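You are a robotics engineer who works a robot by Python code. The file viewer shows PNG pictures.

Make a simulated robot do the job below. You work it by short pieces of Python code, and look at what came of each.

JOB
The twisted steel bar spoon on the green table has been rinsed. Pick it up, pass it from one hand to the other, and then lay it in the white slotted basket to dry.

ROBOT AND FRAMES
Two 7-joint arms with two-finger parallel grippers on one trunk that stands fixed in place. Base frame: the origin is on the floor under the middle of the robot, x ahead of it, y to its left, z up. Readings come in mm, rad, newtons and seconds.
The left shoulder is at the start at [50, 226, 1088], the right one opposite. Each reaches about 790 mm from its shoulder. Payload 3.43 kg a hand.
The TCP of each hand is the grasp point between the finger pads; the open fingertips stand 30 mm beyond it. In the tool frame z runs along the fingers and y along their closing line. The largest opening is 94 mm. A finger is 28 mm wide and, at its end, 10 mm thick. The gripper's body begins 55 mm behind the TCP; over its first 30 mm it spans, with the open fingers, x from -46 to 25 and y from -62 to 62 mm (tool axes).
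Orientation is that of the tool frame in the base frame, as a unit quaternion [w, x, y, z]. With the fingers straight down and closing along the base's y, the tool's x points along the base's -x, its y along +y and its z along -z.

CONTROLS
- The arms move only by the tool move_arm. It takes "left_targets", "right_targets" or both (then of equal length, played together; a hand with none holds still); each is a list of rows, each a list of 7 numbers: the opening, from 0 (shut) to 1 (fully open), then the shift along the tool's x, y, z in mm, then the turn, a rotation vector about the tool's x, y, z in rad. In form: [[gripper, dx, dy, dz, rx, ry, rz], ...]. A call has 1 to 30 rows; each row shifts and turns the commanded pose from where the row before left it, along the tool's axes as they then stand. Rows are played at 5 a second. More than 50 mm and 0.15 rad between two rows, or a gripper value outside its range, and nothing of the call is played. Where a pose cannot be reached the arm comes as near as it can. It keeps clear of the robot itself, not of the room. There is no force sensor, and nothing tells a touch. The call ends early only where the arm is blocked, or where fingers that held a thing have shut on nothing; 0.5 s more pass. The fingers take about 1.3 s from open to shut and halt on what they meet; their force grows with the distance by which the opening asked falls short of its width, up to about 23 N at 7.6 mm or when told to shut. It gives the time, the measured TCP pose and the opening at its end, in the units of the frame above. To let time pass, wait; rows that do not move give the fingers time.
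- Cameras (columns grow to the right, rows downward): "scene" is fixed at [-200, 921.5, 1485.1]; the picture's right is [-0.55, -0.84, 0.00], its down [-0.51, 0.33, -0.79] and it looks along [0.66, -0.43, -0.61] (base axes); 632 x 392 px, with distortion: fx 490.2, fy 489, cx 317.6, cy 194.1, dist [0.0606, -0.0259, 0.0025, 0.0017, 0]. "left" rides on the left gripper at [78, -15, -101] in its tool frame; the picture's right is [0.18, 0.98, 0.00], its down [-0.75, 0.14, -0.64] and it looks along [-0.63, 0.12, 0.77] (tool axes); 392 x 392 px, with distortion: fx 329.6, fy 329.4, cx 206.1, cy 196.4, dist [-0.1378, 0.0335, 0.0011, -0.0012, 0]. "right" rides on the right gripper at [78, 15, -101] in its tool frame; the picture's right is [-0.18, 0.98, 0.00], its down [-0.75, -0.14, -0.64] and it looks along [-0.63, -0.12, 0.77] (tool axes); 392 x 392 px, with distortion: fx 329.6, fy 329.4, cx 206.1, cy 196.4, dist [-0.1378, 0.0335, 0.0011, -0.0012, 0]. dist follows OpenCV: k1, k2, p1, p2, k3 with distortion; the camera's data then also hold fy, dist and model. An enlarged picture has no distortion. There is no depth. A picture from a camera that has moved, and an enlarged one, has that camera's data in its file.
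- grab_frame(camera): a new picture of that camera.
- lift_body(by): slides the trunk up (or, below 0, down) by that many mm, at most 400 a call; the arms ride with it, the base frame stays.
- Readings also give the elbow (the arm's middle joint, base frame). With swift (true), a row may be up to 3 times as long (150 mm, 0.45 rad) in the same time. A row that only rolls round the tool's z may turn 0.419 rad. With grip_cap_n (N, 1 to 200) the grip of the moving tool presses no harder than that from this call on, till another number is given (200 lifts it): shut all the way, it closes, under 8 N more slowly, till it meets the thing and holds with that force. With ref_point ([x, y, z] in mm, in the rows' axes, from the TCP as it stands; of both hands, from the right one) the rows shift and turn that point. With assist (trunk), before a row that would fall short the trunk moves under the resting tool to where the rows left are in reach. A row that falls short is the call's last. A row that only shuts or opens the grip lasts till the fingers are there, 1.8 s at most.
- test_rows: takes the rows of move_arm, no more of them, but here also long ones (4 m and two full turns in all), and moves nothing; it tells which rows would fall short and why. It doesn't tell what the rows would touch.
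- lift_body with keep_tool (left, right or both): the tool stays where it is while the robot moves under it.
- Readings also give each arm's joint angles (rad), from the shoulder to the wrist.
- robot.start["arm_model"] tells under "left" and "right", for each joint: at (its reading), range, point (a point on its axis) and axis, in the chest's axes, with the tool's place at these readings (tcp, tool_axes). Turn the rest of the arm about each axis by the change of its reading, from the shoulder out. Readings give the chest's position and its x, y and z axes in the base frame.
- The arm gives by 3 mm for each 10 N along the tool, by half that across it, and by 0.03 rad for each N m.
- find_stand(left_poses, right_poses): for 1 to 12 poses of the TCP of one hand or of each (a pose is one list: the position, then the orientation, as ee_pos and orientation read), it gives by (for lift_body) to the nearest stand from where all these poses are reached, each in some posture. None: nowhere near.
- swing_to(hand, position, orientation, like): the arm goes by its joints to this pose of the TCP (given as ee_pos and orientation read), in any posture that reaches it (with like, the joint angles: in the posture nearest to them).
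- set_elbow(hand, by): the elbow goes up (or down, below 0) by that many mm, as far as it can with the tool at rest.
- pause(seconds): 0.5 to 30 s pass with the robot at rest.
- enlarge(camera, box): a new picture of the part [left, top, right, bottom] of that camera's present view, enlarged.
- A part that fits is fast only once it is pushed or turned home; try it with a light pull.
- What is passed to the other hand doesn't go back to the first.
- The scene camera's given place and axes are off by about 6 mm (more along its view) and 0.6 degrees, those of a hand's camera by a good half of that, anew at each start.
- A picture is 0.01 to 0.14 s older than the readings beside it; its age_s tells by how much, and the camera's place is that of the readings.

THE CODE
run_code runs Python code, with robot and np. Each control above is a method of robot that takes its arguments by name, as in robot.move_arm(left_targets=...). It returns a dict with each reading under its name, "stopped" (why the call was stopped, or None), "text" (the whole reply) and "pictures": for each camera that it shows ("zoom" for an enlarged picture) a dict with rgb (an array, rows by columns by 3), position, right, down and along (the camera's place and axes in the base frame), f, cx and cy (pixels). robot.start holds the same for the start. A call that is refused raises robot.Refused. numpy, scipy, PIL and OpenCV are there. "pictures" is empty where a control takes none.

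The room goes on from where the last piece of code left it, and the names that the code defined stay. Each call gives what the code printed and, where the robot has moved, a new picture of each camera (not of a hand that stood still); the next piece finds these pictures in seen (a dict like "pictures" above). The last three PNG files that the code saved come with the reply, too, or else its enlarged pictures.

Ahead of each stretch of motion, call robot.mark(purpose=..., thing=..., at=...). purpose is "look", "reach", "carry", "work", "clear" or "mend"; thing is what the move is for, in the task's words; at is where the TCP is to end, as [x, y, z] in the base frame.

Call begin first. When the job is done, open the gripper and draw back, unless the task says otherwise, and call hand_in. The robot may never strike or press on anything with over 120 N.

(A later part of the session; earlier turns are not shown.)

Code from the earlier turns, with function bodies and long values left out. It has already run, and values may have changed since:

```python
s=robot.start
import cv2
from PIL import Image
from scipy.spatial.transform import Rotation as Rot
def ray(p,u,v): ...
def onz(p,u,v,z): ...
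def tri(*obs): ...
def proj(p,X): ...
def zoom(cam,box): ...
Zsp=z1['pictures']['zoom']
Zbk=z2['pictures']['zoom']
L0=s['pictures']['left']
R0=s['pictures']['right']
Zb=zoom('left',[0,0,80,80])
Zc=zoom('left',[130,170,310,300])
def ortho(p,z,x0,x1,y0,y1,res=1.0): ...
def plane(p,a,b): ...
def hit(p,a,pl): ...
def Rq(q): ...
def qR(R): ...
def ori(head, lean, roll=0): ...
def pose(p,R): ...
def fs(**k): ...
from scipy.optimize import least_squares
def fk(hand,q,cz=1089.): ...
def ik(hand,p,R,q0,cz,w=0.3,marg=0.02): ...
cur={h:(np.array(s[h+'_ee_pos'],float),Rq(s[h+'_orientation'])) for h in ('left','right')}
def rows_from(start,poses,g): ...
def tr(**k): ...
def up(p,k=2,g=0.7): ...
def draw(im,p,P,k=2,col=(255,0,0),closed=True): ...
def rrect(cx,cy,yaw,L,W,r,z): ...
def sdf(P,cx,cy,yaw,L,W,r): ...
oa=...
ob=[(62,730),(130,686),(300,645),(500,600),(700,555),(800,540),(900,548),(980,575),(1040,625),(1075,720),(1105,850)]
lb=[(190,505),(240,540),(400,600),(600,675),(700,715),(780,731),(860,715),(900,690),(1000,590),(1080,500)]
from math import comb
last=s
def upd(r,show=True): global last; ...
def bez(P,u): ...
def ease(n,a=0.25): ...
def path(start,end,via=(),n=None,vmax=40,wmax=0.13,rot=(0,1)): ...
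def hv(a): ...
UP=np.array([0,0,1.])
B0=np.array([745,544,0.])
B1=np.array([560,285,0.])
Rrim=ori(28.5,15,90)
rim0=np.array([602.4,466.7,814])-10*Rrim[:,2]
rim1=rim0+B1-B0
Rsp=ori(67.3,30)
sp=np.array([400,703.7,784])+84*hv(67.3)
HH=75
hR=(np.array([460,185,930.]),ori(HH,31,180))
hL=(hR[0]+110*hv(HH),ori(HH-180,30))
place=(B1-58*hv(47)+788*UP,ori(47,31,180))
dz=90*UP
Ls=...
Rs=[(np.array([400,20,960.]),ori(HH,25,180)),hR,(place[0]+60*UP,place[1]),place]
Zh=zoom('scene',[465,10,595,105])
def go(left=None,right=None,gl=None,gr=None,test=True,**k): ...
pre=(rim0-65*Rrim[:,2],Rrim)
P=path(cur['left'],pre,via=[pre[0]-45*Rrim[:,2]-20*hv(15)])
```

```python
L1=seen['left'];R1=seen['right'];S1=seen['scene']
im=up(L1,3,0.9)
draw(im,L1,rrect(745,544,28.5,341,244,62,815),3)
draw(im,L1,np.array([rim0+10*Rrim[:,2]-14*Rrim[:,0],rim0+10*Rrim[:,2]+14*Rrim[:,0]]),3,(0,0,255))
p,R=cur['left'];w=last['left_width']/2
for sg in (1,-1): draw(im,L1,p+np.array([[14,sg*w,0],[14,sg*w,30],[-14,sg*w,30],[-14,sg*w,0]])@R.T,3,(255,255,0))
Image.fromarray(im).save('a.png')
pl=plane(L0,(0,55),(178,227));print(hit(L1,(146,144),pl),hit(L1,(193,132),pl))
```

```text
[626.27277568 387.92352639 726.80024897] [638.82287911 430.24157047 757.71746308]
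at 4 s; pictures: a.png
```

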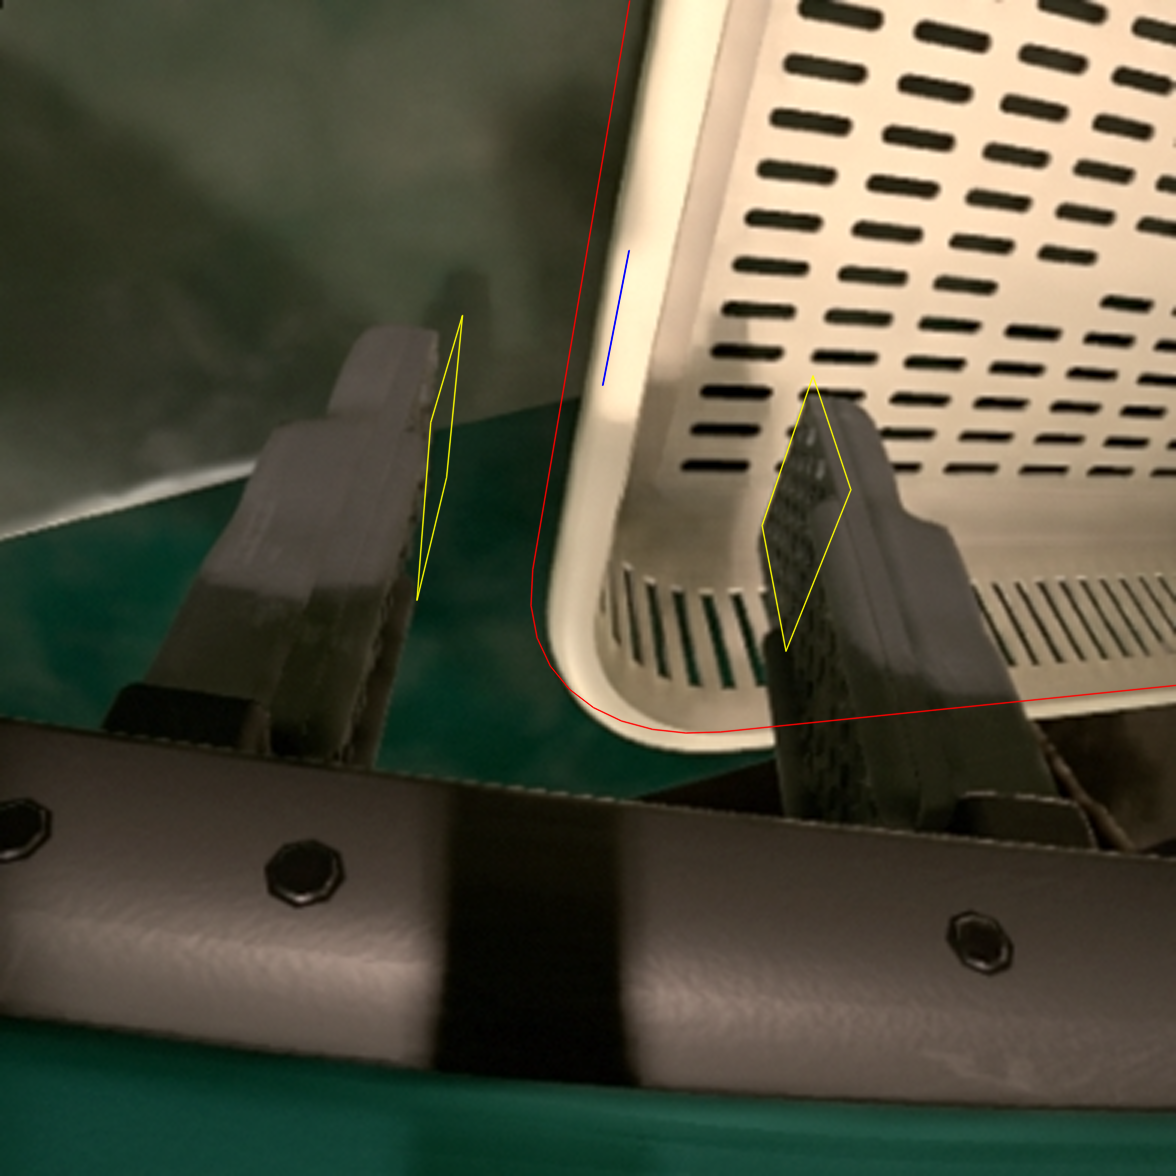

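```python
m1=[(845,356),(858,317),(873,276),(887,232),(903,186),(918,138),(935,88),(952,37)]
m0=[(458,700),(503,690),(548,680),(594,670),(640,660),(687,651),(734,641),(782,631)]
for a,b in zip(m0,m1): print(tri((Zc,(a[0]-1)/3,(a[1]-1)/3),(L1,(b[0]-1)/3,(b[1]-1)/3)))
rim0=rim0+5*hv(28.5)-2*UP
P=path(cur['left'],(rim0,Rrim),n=5)
r=go(left=P+[P[-1]],gl=[0.55]*5+[0.0],grip_cap_n=16)
Z=zoom('scene',[150,95,345,225])
```

```text
(array([698.48868764, 479.34915101, 756.58913825]), [np.float64(0.6957889831510818), np.float64(0.6957889831510403)])
(array([691.94057159, 490.05947748, 757.15134184]), [np.float64(0.5714994635698893), np.float64(0.5714994635698651)])
(array([686.68469376, 500.93700608, 756.5882577 ]), [np.float64(0.49002230299461463), np.float64(0.4900223029948321)])
(array([679.89523398, 511.70743446, 757.29404687]), [np.float64(0.509768490556703), np.float64(0.5097684905568644)])
(array([674.22855268, 522.66967444, 757.03005606]), [np.float64(0.568192580135202), np.float64(0.5681925801353517)])
(array([666.6645533 , 533.13845511, 758.90235349]), [np.float64(0.5839141773034769), np.float64(0.5839141773032752)])
(array([660.68322662, 543.93083469, 759.06813173]), [np.float64(0.5824195446660936), np.float64(0.5824195446657527)])
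(array([654.50206439, 554.55021454, 759.53424643]), [np.float64(0.364841951359533), np.float64(0.3648419513597708)])
t: 7.1
left_ee_pos: [604.9, 466.5, 820.8]
left_orientation: [0.066, 0.505, 0.853, 0.112]
left_width: 12.9
left_joint angles: [1.377, 0.806, -1.105, 0.894, 1.127, -1.508, -1.045]
left_elbow: [272.0, 434.4, 963.8]
right_ee_pos: [407.3, 30.5, 950.7]
right_orientation: [0.0, 0.0, 1.0, 0.001]
right_width: 94.2
right_joint angles: [1.691, 0.112, -1.25, 1.51, -1.466, 1.909, -1.707]
right_elbow: [352.3, -240.7, 1041.3]
left joints allow a turn about the tool's z of: [1.92, -4.189]
trunk travel left (down, up): [-26.0, 241.0]
chest position: [-0.7, 0.2, 998.0]
chest axes: [[1.0, 0.0, 0.0], [0.0, 1.0, 0.0], [0.0, 0.0, 1.0]]
at 7 s; pictures: scene, left, 124_zoom.png
```

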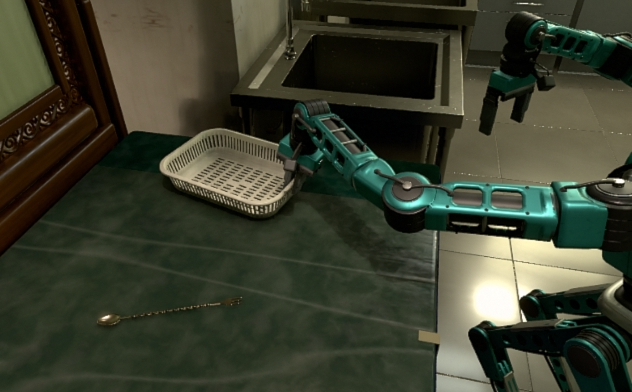

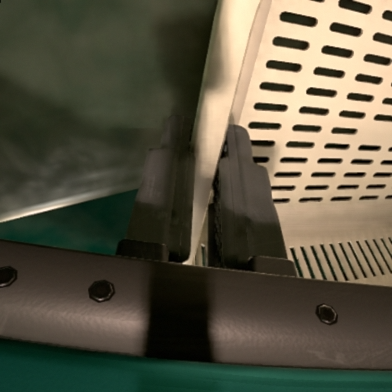

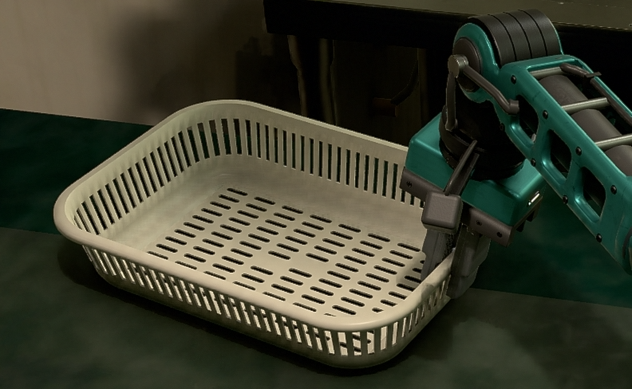

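```python
Zbk2=zoom('scene',[150,115,325,225])
g0=cv2.cvtColor(Zbk['rgb'],cv2.COLOR_RGB2GRAY).astype(np.float32);g1=cv2.cvtColor(Zbk2['rgb'],cv2.COLOR_RGB2GRAY).astype(np.float32)
for nm,(a,b,c,d) in dict(farleft=(30,130,150,250),farright=(170,30,330,130),floor=(200,150,380,270),near=(320,290,440,370),tableedge=(0,30,130,100)).items():
    w=cv2.createHanningWindow((c-a,d-b),cv2.CV_32F)
    print(nm,cv2.phaseCorrelate(g0[b:d,a:c].copy(),g1[b:d,a:c].copy(),w))
Image.fromarray(np.clip(128+2*(g1-g0),0,255).astype(np.uint8)).save('a.png')
grip0=cur['left']
```

```text
farleft ((-0.054683068140633395, -0.052563149231311), 0.9618419554498461)
farright ((-0.12024756649650215, -0.06746307864408863), 0.9326814103126526)
floor ((-0.09210373835060182, -0.012385045069770229), 0.959512794635914)
near ((-0.18800413429062246, -0.038159576825478325), 0.9570677745342254)
tableedge ((0.5451520692823806, 0.006814769075695892), 0.8995310313417098)
at 7 s; pictures: a.png
```

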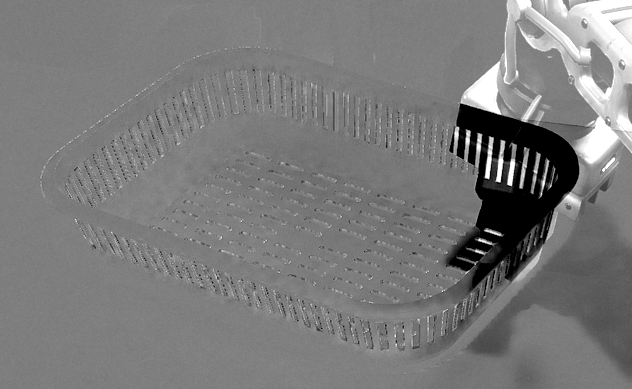

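```python
D=B1-B0
robot.mark(purpose='work',thing='white slotted basket',at=(grip0[0]+D).round().tolist())
u=D/np.linalg.norm(D)
r=go(left=[(grip0[0]+3*u+1*UP,grip0[1]),(grip0[0]+8*u+2.5*UP,grip0[1])],gl=0)
Zbk3=zoom('scene',[150,115,325,225]);g1=cv2.cvtColor(Zbk3['rgb'],cv2.COLOR_RGB2GRAY).astype(np.float32)
for nm,(a,b,c,d) in dict(farleft=(30,130,150,250),farright=(170,30,330,130),floor=(200,150,380,270),near=(320,290,440,370)).items():
    w=cv2.createHanningWindow((c-a,d-b),cv2.CV_32F)
    print(nm,cv2.phaseCorrelate(g0[b:d,a:c].copy(),g1[b:d,a:c].copy(),w))
```

```text
t: 8.1
left_ee_pos: [599.9, 460.6, 824.9]
left_orientation: [0.066, 0.505, 0.853, 0.112]
left_width: 12.8
left_joint angles: [1.384, 0.834, -1.141, 0.953, 1.155, -1.511, -1.005]
left_elbow: [264.9, 439.9, 965.7]
right_ee_pos: [407.3, 30.7, 951.0]
right_orientation: [0.0, 0.0, 1.0, 0.001]
right_width: 94.2
right_joint angles: [1.689, 0.112, -1.25, 1.51, -1.466, 1.909, -1.707]
right_elbow: [352.3, -240.7, 1041.3]
left joints allow a turn about the tool's z of: [1.92, -4.712]
trunk travel left (down, up): [-26.0, 241.0]
chest position: [0.2, 0.1, 999.6]
chest axes: [[1.0, 0.0, -0.0001], [0.0, 1.0, -0.0001], [0.0001, 0.0001, 1.0]]
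farleft ((9.994665369853195, 1.4568808018562294), 0.7917193716102177)
farright ((9.36956683978579, 1.061756388297674), 0.7332019815444947)
floor ((10.403910537809807, 0.3127541469733117), 0.7923448093732198)
near ((11.679647918496272, -1.048829196006757), 0.8624491167068481)
at 8 s; pictures: scene, left, 129_zoom.png
```

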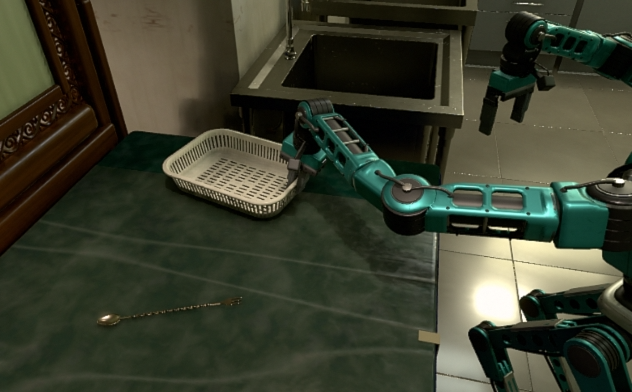

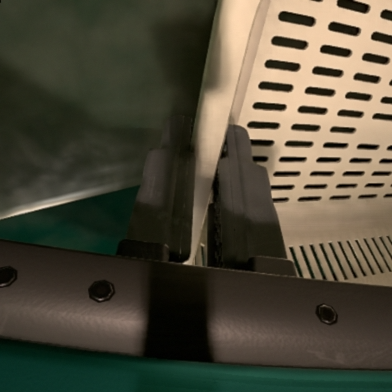

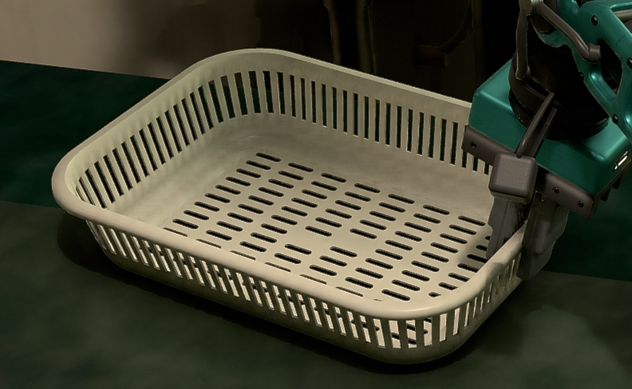

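```python
n=16
P=path(cur['left'],(grip0[0]+D+0.5*UP,grip0[1]),via=[grip0[0]+0.5*D+4*UP,grip0[0]+D+5*UP],n=n)
Q=path(cur['right'],(np.array([405,25,985.]),ori(HH,25,180)),n=n)
r=go(left=P,gl=0,right=Q,gr=np.linspace(0.97,0.5,n))
grip1=cur['left']
```

```text
t: 11.7
left_ee_pos: [420.8, 207.4, 821.7]
left_orientation: [0.065, 0.503, 0.855, 0.114]
left_width: 12.6
left_joint angles: [1.267, 0.86, -1.194, 2.11, 1.203, -1.822, 0.072]
left_elbow: [255.9, 441.0, 942.3]
right_ee_pos: [405.9, 24.6, 985.2]
right_orientation: [-0.13, 0.774, 0.596, 0.171]
right_width: 47.1
right_joint angles: [1.848, 0.415, -1.377, 1.768, -1.3, 1.382, 0.106]
right_elbow: [327.1, -329.7, 1084.4]
left joints allow a turn about the tool's z of: [3.142, -2.967]
right joints allow a turn about the tool's z of: [3.84, -3.142]
trunk travel left (down, up): [-26.0, 241.0]
chest position: [0.0, 0.0, 999.6]
chest axes: [[1.0, 0.0, 0.0001], [0.0, 1.0, 0.0], [-0.0001, 0.0, 1.0]]
at 12 s; pictures: scene, right, left
```

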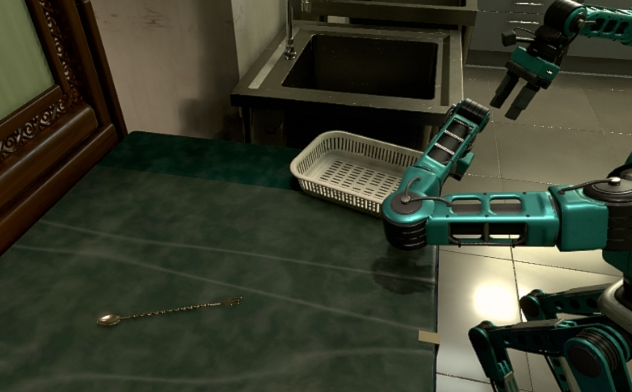

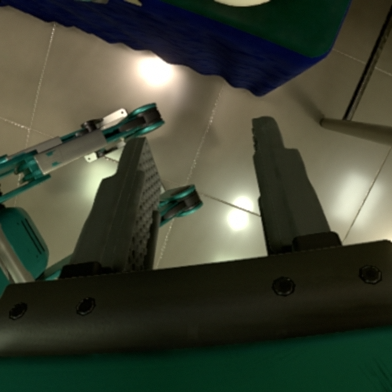

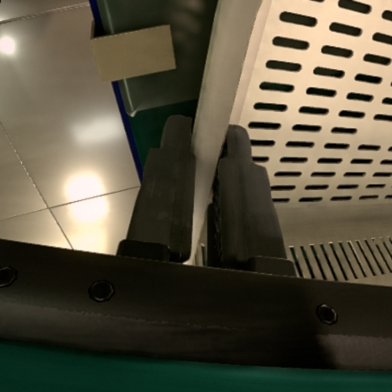

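```python
L2=seen['left']
print('clip',tri((Zb,168,207),(L2,169.5,25)),tri((Zb,117,258),(L2,175,69)),tri((Zb,35,67),(L2,90,39)))
p,R=cur['left']
pre=(sp-105*Rsp[:,2],Rsp)
lift=[(p-d*R[:,2],R) for d in (8,26)]
P=path(lift[-1],pre,via=[p-100*R[:,2],np.array([410,260,915.]),np.array([405,690,905.])],n=22)
poses=[(p,R)]+lift+P
print(tr(left_targets=rows_from(cur['left'],poses,0.45)))
print(np.array([a for a,b in poses]).round())
```

```text
clip (array([394.61391895, 239.68824799, 753.09384395]), [np.float64(0.5034896760528407), np.float64(0.5034896760526434)]) (array([410.86549675, 223.14072862, 749.77200443]), [np.float64(0.476547600262104), np.float64(0.47654760026206205)]) (array([367.89291755, 214.65451702, 755.01021663]), [np.float64(0.7788841900829251), np.float64(0.778884190082906)])
every row is in reach
[[421. 207. 822.]
 [419. 206. 829.]
 [415. 204. 847.]
 [414. 204. 851.]
 [411. 204. 864.]
 [408. 213. 882.]
 [406. 236. 894.]
 [406. 265. 900.]
 [406. 296. 904.]
 [406. 328. 906.]
 [406. 359. 906.]
 [406. 390. 907.]
 [407. 422. 906.]
 [407. 453. 905.]
 [407. 485. 904.]
 [407. 516. 903.]
 [408. 547. 901.]
 [408. 579. 899.]
 [408. 610. 896.]
 [409. 641. 893.]
 [409. 671. 890.]
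 [410. 697. 886.]
 [411. 717. 881.]
 [412. 729. 877.]
 [412. 733. 875.]]
at 12 s; pictures: scene
```

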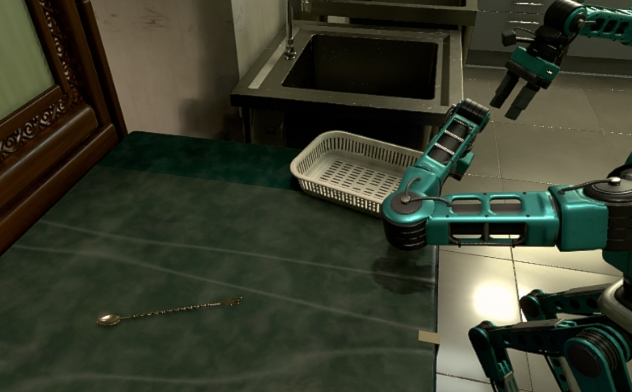

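```python
robot.mark(purpose='clear',thing='white slotted basket',at=p.round().tolist())
upd(robot.move_arm(left_targets=[[0.45,0,0,0,0,0,0]]),False)
robot.mark(purpose='reach',thing='twisted steel bar spoon',at=sp.round().tolist())
p,R=cur['left']
P=path(cur['left'],pre,via=[p-70*R[:,2],p-110*R[:,2],np.array([410,260,925.]),np.array([405,690,915.])],n=23,rot=(0.1,1))
print(np.array([a for a,b in P[:8]]).round())
assert all(np.linalg.norm(np.cross(a-p,R[:,2]))<7 for a,b in P if a[2]<864)
r=go(left=P,gl=np.linspace(0.45,0.36,len(P)))
```

```text
[[419. 207. 824.]
 [416. 205. 836.]
 [411. 204. 856.]
 [407. 209. 881.]
 [404. 232. 899.]
 [404. 262. 908.]
 [404. 294. 912.]
 [404. 326. 914.]]
t: 17.7
left_ee_pos: [413.8, 733.0, 874.5]
left_orientation: [0.215, -0.536, 0.804, 0.141]
left_width: 33.5
left_joint angles: [1.557, 1.431, -1.398, 1.072, 1.122, -1.344, 0.824]
left_elbow: [110.3, 521.5, 1001.5]
right_ee_pos: [406.0, 24.5, 985.3]
right_orientation: [-0.13, 0.774, 0.596, 0.171]
right_width: 47.1
right_joint angles: [1.852, 0.415, -1.379, 1.768, -1.297, 1.381, 0.103]
right_elbow: [327.1, -329.7, 1084.4]
left joints allow a turn about the tool's z of: [3.84, -2.094]
trunk travel left (down, up): [-26.0, 241.0]
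chest position: [0.2, 0.2, 998.6]
chest axes: [[1.0, 0.0, 0.0], [0.0, 1.0, 0.0], [0.0, 0.0, 1.0]]
at 18 s; pictures: scene, left
```

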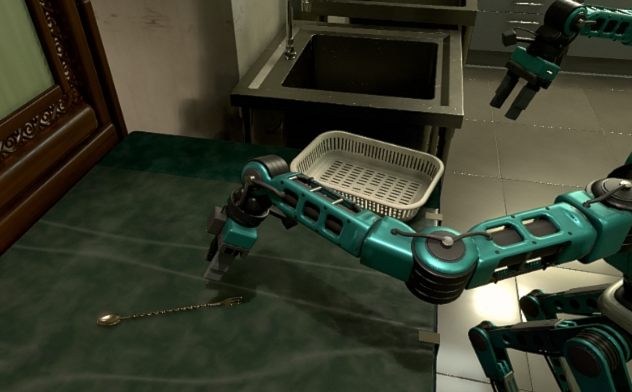

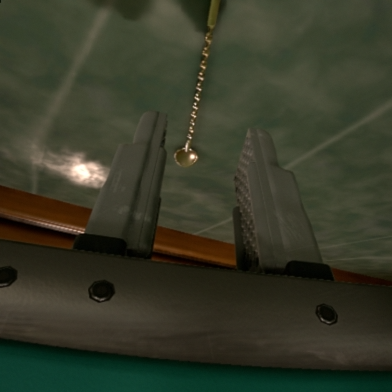

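```python
L3=seen['left'];S3=seen['scene'];pose3=cur['left'];w3=last['left_width']
ZL3=zoom('left',[110,0,290,180]);ZS3=zoom('scene',[165,250,275,320]);ZB3=zoom('scene',[280,120,455,230])
def fingers(im,pic,k,ps,w):
    p,R=ps
    for sg in (1,-1): draw(im,pic,p+np.array([[14,sg*w/2,0],[14,sg*w/2,30],[-14,sg*w/2,30],[-14,sg*w/2,0]])@R.T,k,(255,255,0))
im=up(ZL3,3,0.7);fingers(im,ZL3,3,pose3,w3);draw(im,ZL3,np.array([[423.7,759.2,754],[476.6,890.2,754]]),3);Image.fromarray(im).save('a.png')
im=up(ZS3,2,0.55);fingers(im,ZS3,2,pose3,w3);Image.fromarray(im).save('b.png')
Image.fromarray(up(ZB3,2)).save('c.png')
```

```text
at 18 s; pictures: a.png, b.png, c.png
```

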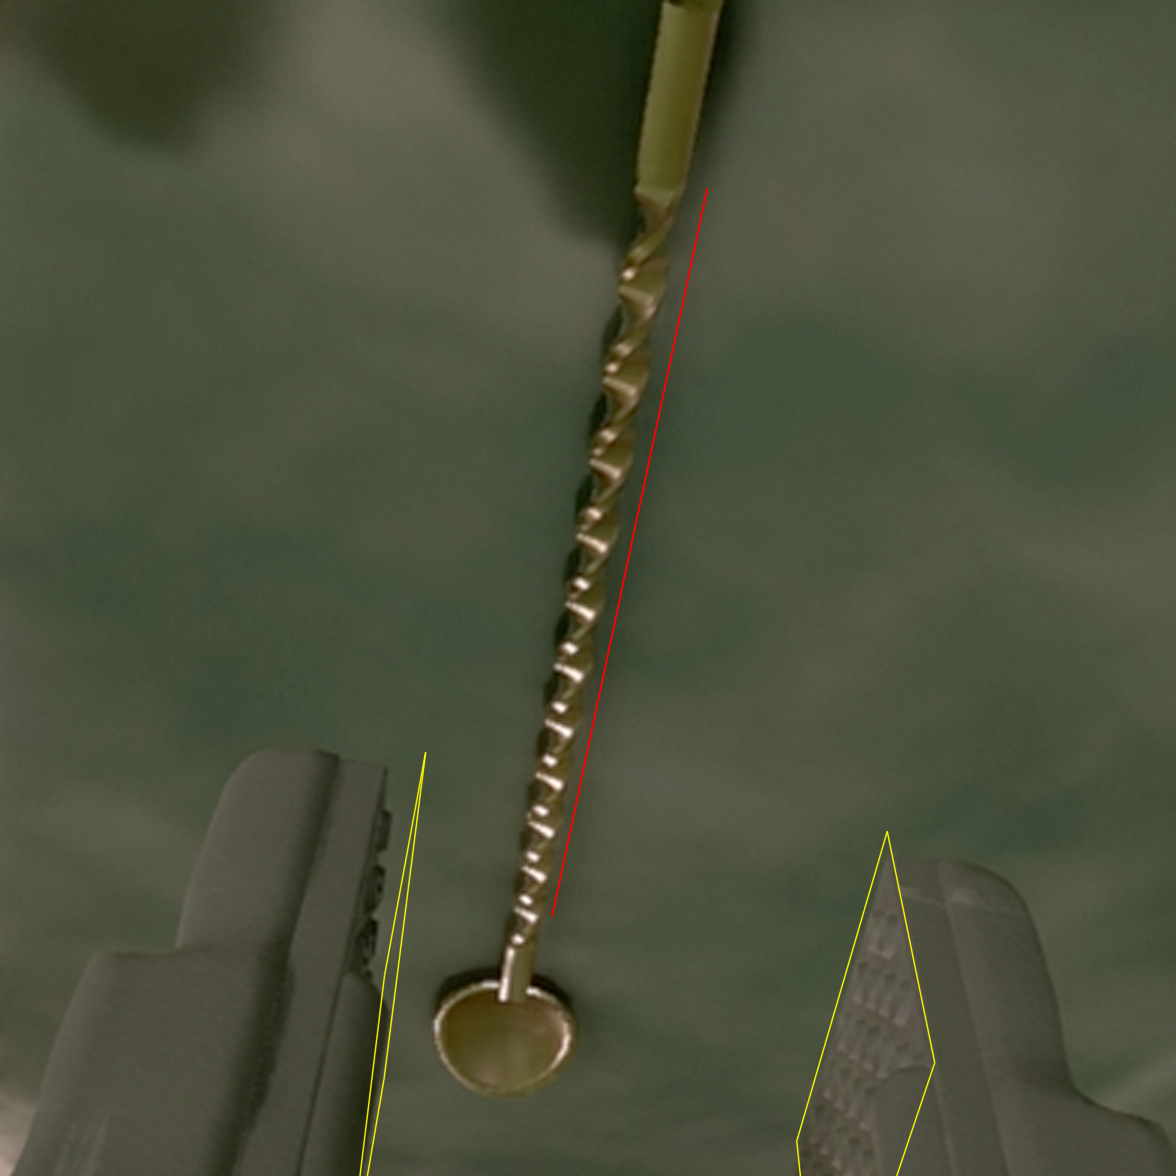

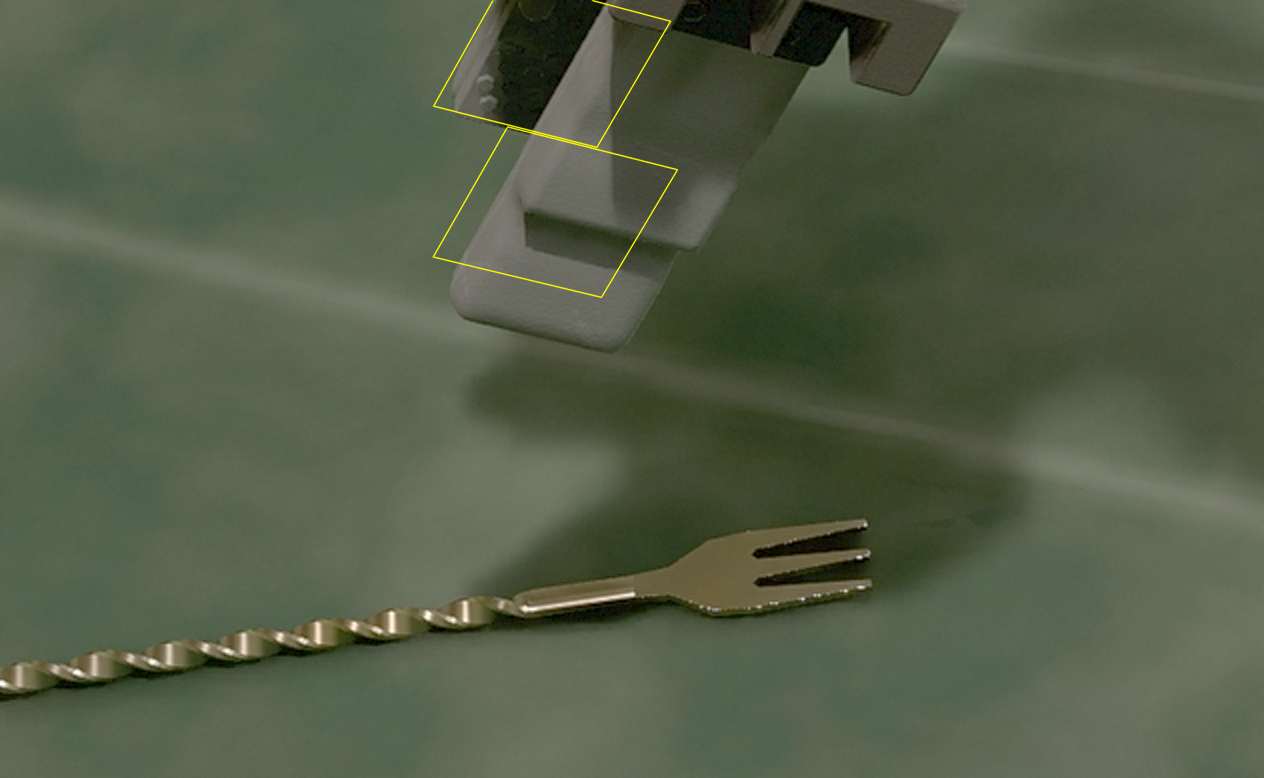

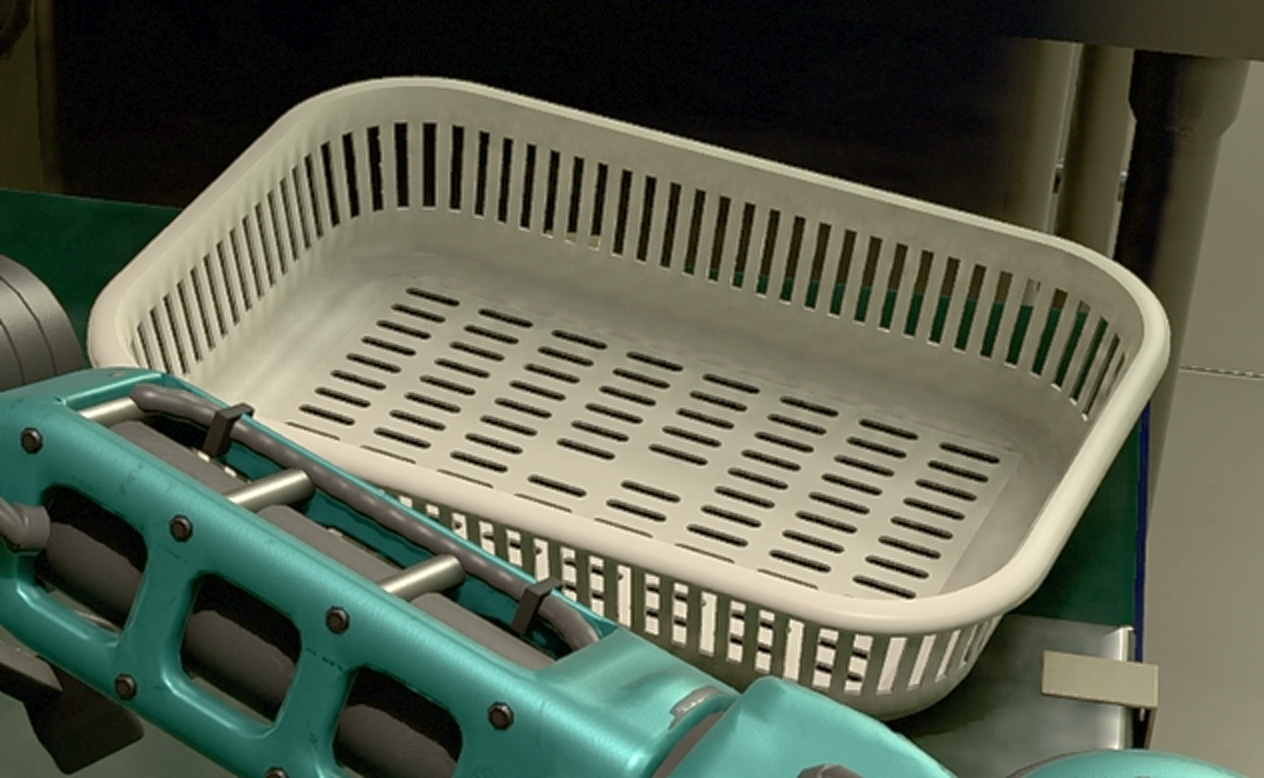

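```python
def px(u,v,k): return ((u+.5)/k-.5,(v+.5)/k-.5)
def corr(p,d):
    C=np.stack([p['right'],p['down'],p['along']],1);C2=C@Rot.from_rotvec(d[:3]).as_matrix()
    q=dict(p);q['position']=p['position']+C@d[3:];q['right'],q['down'],q['along']=C2.T;return q
OBS={}
OBS['tw1']=[('l',ZL3,px(661,182,3)),('s',ZS3,px(520,604,2))]
OBS['tw0']=[('l',ZL3,px(520,940,3)),('s',Zsp,(163,229))]
OBS['tip']=[('l',ZL3,px(497,1093,3)),('s',Zsp,(50,246))]
OBS['c1']=[('l',Zb,(168,207)),('l',L2,(169.5,25)),('s',ZB3,px(1042,694,2))]
OBS['c2']=[('l',Zb,(117,258)),('l',L2,(175,69)),('s',ZB3,px(1046,651,2))]
OBS['c3']=[('l',Zb,(35,67)),('l',L2,(90,39)),('s',ZB3,px(1158,707,2))]
for i,(a,b) in enumerate(zip(m0,m1)): OBS['f%d'%i]=[('l',Zc,px(*a,3)),('l',L1,px(*b,3))]
OBS['f0'].append(('s',Zbk,px(866,494,2)));OBS['f1'].append(('s',Zbk,px(848,513,2)));OBS['f2'].append(('s',Zbk,px(829,533,2)));OBS['f4'].append(('s',Zbk,px(789,572,2)))
# tool-fixed points: (cam,pic,uv,pose,width,sx,sy)
TF=[('l',ZL3,px(387,768,3),pose3,w3,1,-1),('l',ZL3,px(886,853,3),pose3,w3,1,1),('l',L0,px(191,205,2),(np.array(s['left_ee_pos']),Rq(s['left_orientation'])),93.9,1,-1),('l',L0,px(627,281,2),(np.array(s['left_ee_pos']),Rq(s['left_orientation'])),93.9,1,1),('s',ZS3,px(453,111,2),pose3,w3,-1,-1)]
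CT={'l':np.array([78,-15,-101.]),'r':np.array([78,15,-101.])}
def toolpose(pic,c='l'):
    ref=L0 if c=='l' else R0;Rr=Rq(s['left_orientation' if c=='l' else 'right_orientation'])
    Cm=Rr.T@np.stack([ref['right'],ref['down'],ref['along']],1)
    R=np.stack([pic['right'],pic['down'],pic['along']],1)@Cm.T
    return pic['position']-R@CT[c],R
print(toolpose(L3)[0],pose3[0],toolpose(L0)[0])
def BA():
    names=list(OBS);X0=np.array([tri(*[(p,*uv) for c,p,uv in OBS[n]])[0] for n in names])
    def res(c,p,uv,X,dd,sig):
        o,d=ray(corr(p,dd[c]),*uv);return np.cross(X-o,d)/sig
    def f(x):
        dd={'l':x[:6],'s':x[6:12]};out=[x[:3]/0.004,x[3:6]/2.,x[6:9]/0.007,x[9:12]/[4,4,8],[x[12]/1.5,x[13]/1.]]
        for n,X in zip(names,x[14:].reshape(-1,3)):
            for c,p,uv in OBS[n]: out.append(res(c,p,uv,X,dd,1.0 if n[0]!='f' else 1.5))
        for c,p,uv,ps,w,sx,sy in TF:
            if c=='l': ps=toolpose(p)
            out.append(res(c,p,uv,ps[0]+ps[1]@[sx*(13.5+x[13]),sy*(w/2+x[12]),30],dd,0.5 if c=='l' else 1.))
        return np.concatenate(out)
    r=least_squares(f,np.r_[np.zeros(14),X0.ravel()],x_scale=np.r_[[.004]*3,[2]*3,[.004]*3,[2]*3,1,1,np.ones(X0.size)])
    sd=np.sqrt(np.diag(np.linalg.inv(r.jac.T@r.jac)))
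    print(r.x[:14].round(4),'cost',r.cost)
    PT=dict(zip(names,r.x[14:].reshape(-1,3)))
    for n,e in zip(names,sd[14:].reshape(-1,3)): print(n,PT[n].round(1),e.round(1))
    return r.x[:6],r.x[6:12],PT
np.set_printoptions(suppress=True)
dl,ds,PT=BA()
```

```text
[413.19279439 733.07589386 875.37787132] [413.8 733.  874.5] [ 355.09918454  424.49142302 1017.2576496 ]
[-0.0002 -0.0013 -0.0019  1.7967 -0.9718  1.9987  0.0015 -0.0039  0.0018
  0.2873 -0.1084  1.4228  1.2638  0.2205] cost 3.9405520839951396
tw1 [427.6 759.5 753.1] [1.1 1.2 1.9]
tw0 [482.1 895.5 754.5] [1.2 1.6 1.7]
tip [500.8 945.3 756.9] [1.3 1.8 1.6]
c1 [396.6 239.9 748.6] [1.4 1.2 3.1]
c2 [411.8 224.3 749. ] [1.6 1.5 3.5]
c3 [369.8 214.2 750. ] [1.2 1.5 3.4]
f0 [699.3 480.4 755.1] [3.4 1.2 3.5]
f1 [693.1 491.1 755.2] [3.2 1.2 3.4]
f2 [687.7 501.9 754.5] [3.1 1.1 3.4]
f3 [682.2 512.9 754. ] [5.8 1.5 6.6]
f4 [676.1 523.8 754. ] [2.9 1.1 3.2]
f5 [669.7 534.6 754.7] [5.7 1.9 6.9]
f6 [664.  545.6 754.4] [5.7 2.1 6.9]
f7 [658.1 556.5 754.5] [5.6 2.4 7. ]
at 18 s; pictures: none, as the robot has not moved
```

```python
Rsp=ori(68.2,30);sp=np.array([435.8,780,783.])
robot.mark(purpose='reach',thing='twisted steel bar spoon',at=sp.round().tolist())
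P=path(cur['left'],(sp-14*Rsp[:,2],Rsp),n=6)
r=go(left=P,gl=np.linspace(0.35,0.28,6))
pose4=cur['left'];w4=last['left_width']
ZL4=zoom('left',[110,100,290,280]);ZL4b=zoom('left',[130,0,290,160]);ZS4=zoom('scene',[150,270,260,340])
print(sp-14*Rsp[:,2],toolpose(ZL4)[0],toolpose(ZL4b)[0])
im=up(ZL4,3,0.6);c=corr(ZL4,dl);fingers(im,c,3,toolpose(ZL4),w4+2.5);Image.fromarray(im).save('a.png')
im=up(ZS4,2,0.55);fingers(im,corr(ZS4,ds),2,pose4,w4+2.5);Image.fromarray(im).save('b.png')
Image.fromarray(up(ZL4b,3,0.6)).save('c.png')
print(proj(c,np.array([PT[n] for n in ('tw1','tw0','tip')]))*3+1,proj(corr(ZL4b,dl),PT['tw1'])*3+1)
```

```text
t: 19.4
left_ee_pos: [433.5, 773.7, 797.2]
left_orientation: [0.215, -0.538, 0.802, 0.146]
left_width: 27.5
left_joint angles: [1.379, 1.25, -1.415, 0.675, 1.223, -1.086, 0.693]
left_elbow: [162.7, 508.4, 979.3]
right_ee_pos: [405.9, 24.5, 985.2]
right_orientation: [-0.131, 0.774, 0.596, 0.17]
right_width: 47.1
right_joint angles: [1.852, 0.415, -1.379, 1.768, -1.297, 1.381, 0.103]
right_elbow: [327.1, -329.7, 1084.4]
left joints allow a turn about the tool's z of: [3.665, -2.269]
trunk travel left (down, up): [-26.0, 241.0]
chest position: [0.2, 0.2, 998.6]
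chest axes: [[1.0, 0.0, 0.0001], [0.0, 1.0, 0.0], [-0.0001, 0.0, 1.0]]
[433.20042515 773.50059921 795.12435565] [433.6996044  773.76470903 796.39495927] [433.6996044  773.76470903 796.39495927]
[[ 715.04384123 -172.24188755]
 [ 494.33042528  640.94218189]
 [ 468.285767    774.05934675]] [[650.25007141 567.87603461]]
at 19 s; pictures: scene, left, a.png, b.png, c.png
```

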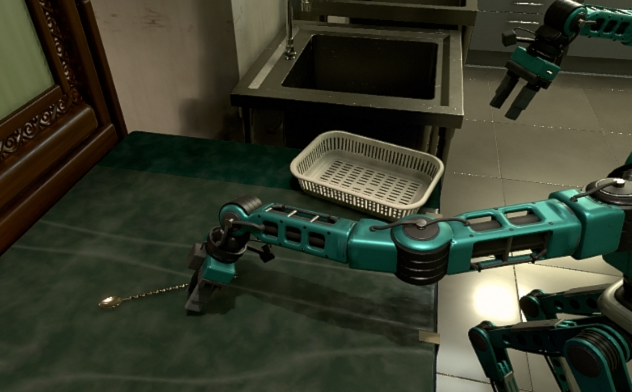

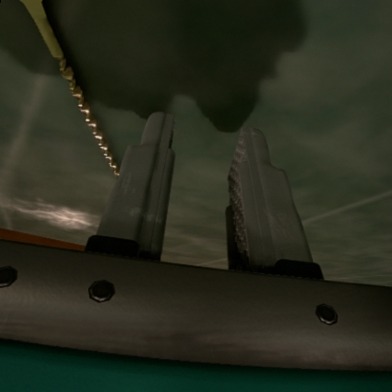

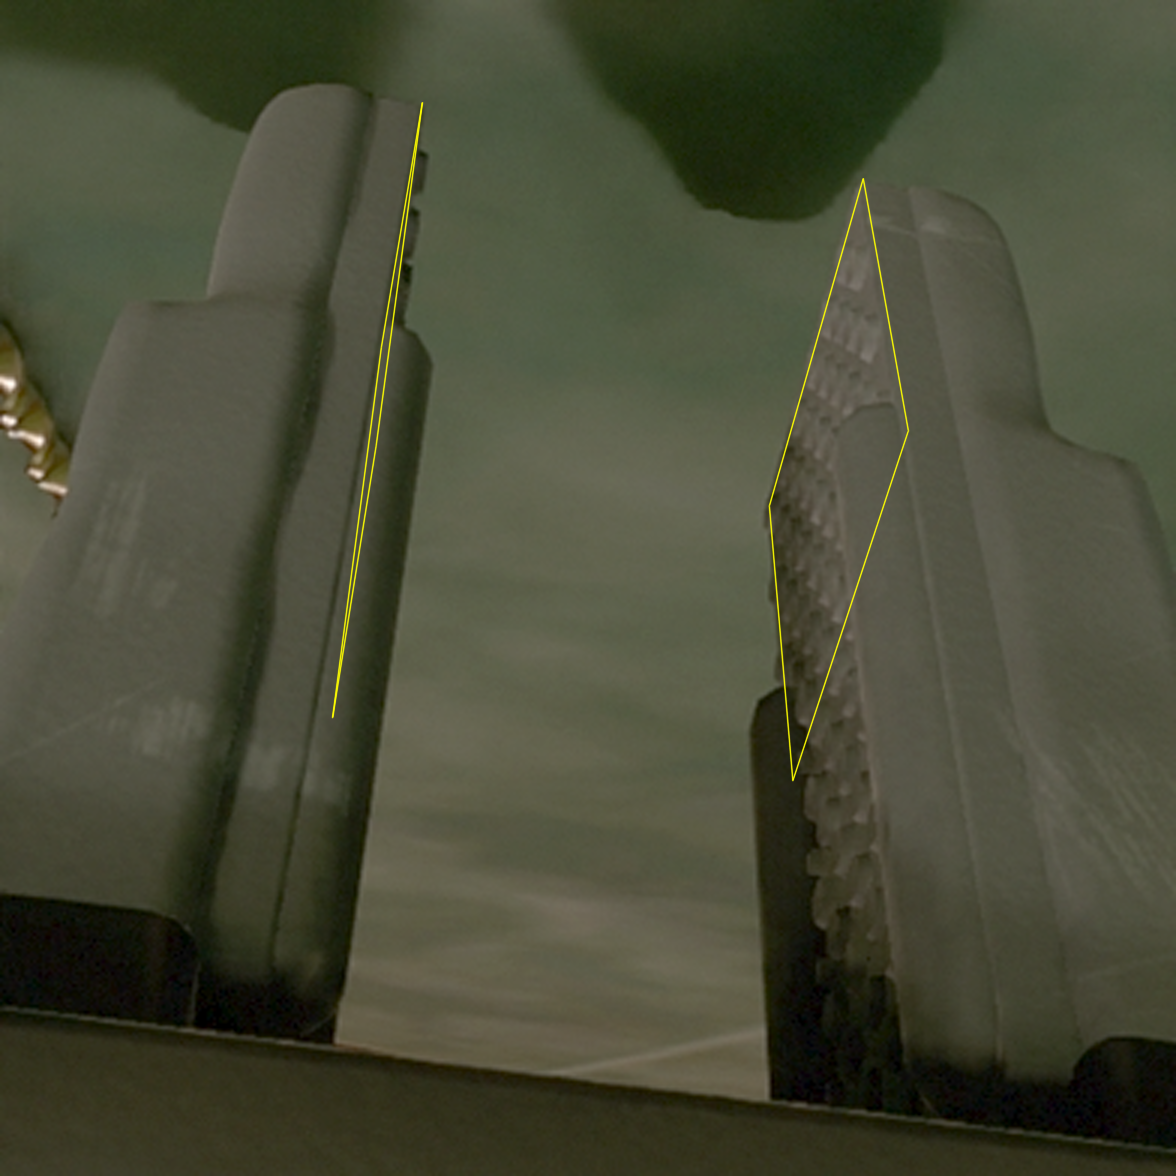

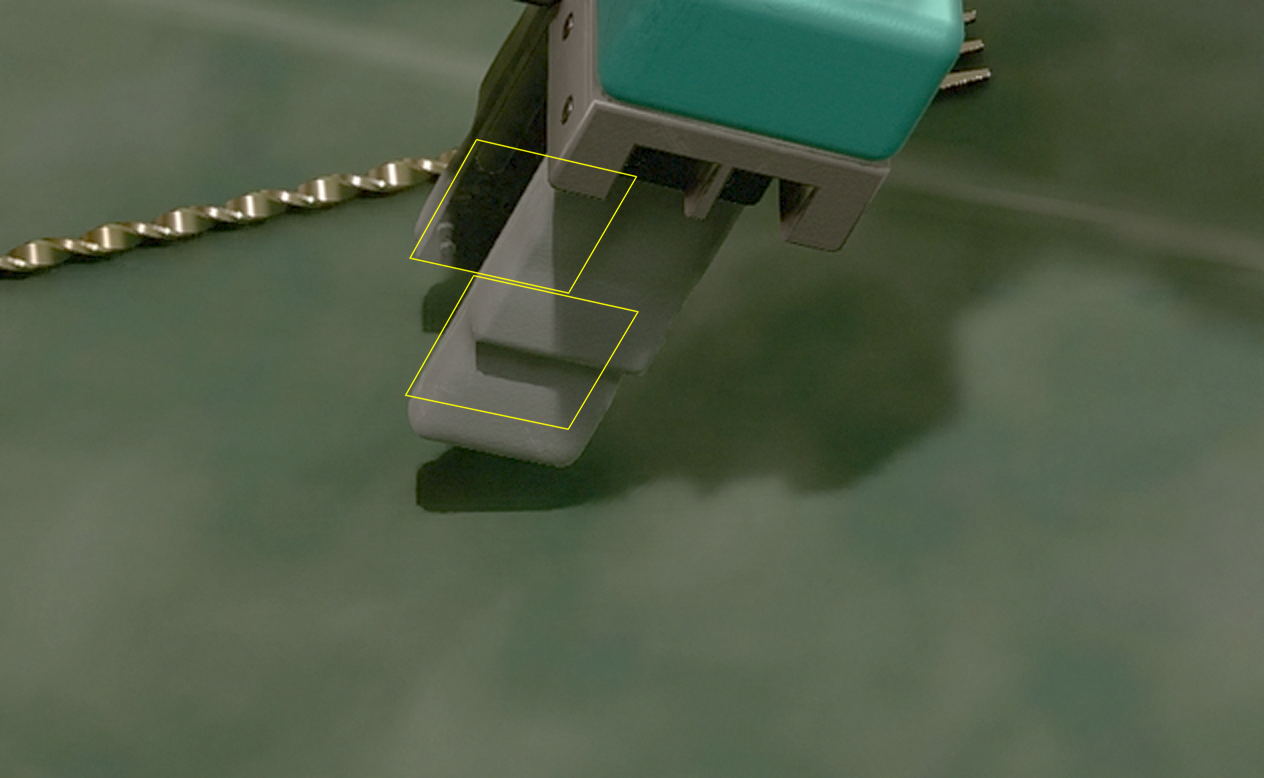

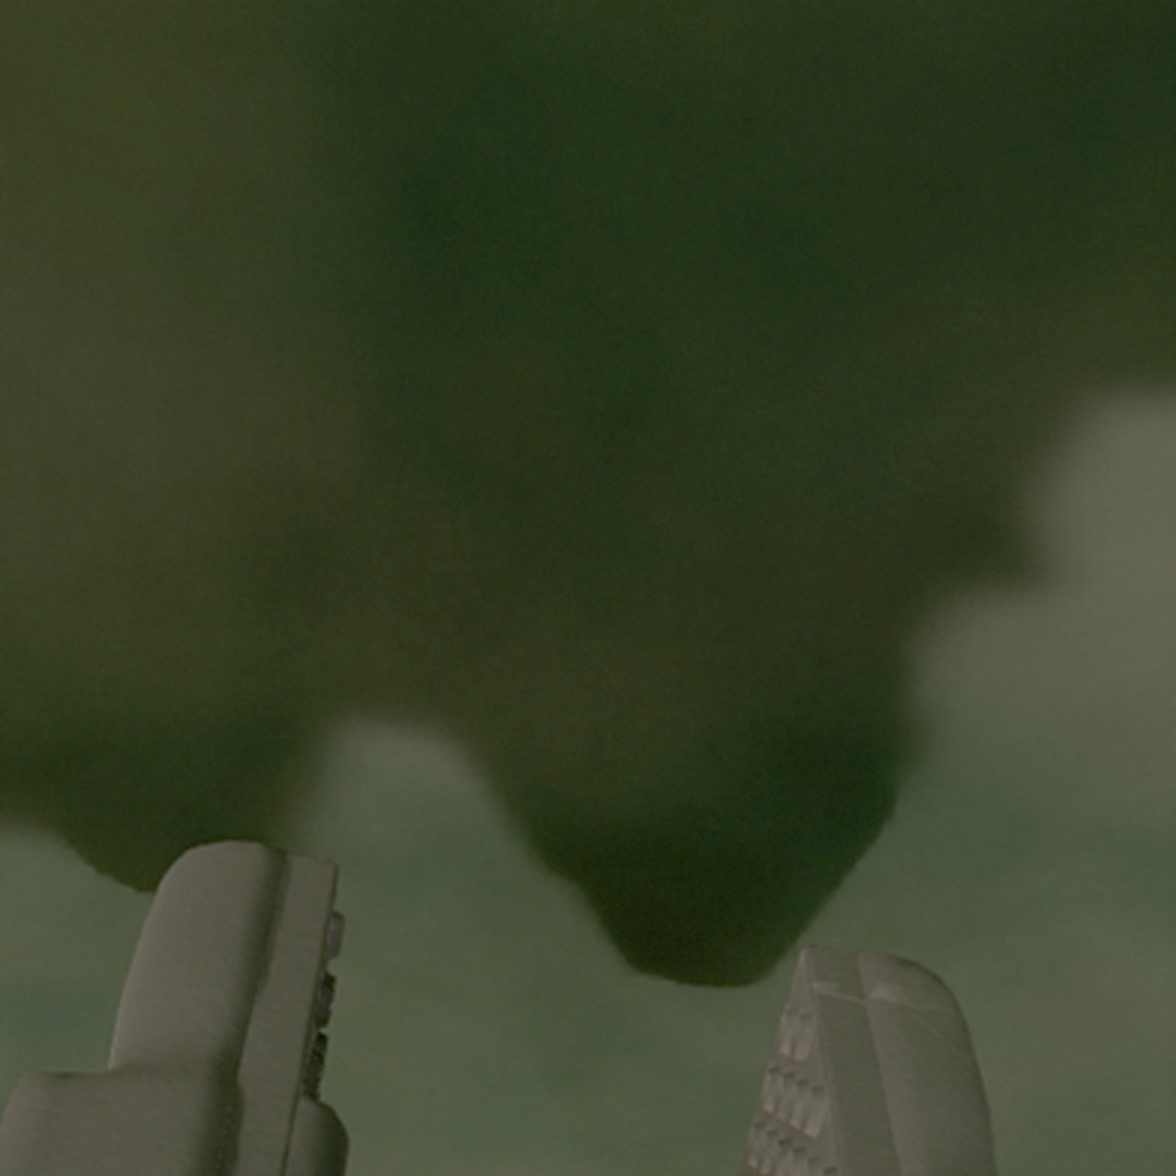

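```python
S4=seen['scene'];L4=seen['left']
ZS5=zoom('scene',[85,255,255,360]);ZL5=zoom('left',[0,0,190,190]);ZB5=zoom('scene',[280,120,455,230])
L5=robot.grab_frame(camera='left')['pictures']['left']
Image.fromarray(up(ZS5,2,0.6)).save('a.png');Image.fromarray(up(ZL5,3,0.6)).save('b.png')
Image.fromarray(np.hstack([(ZB5['rgb']//2+ZB3['rgb']//2),(L5['rgb']//2+L4['rgb']//2)[:389]])).save('c.png')
```

```text
at 19 s; pictures: a.png, b.png, c.png
```

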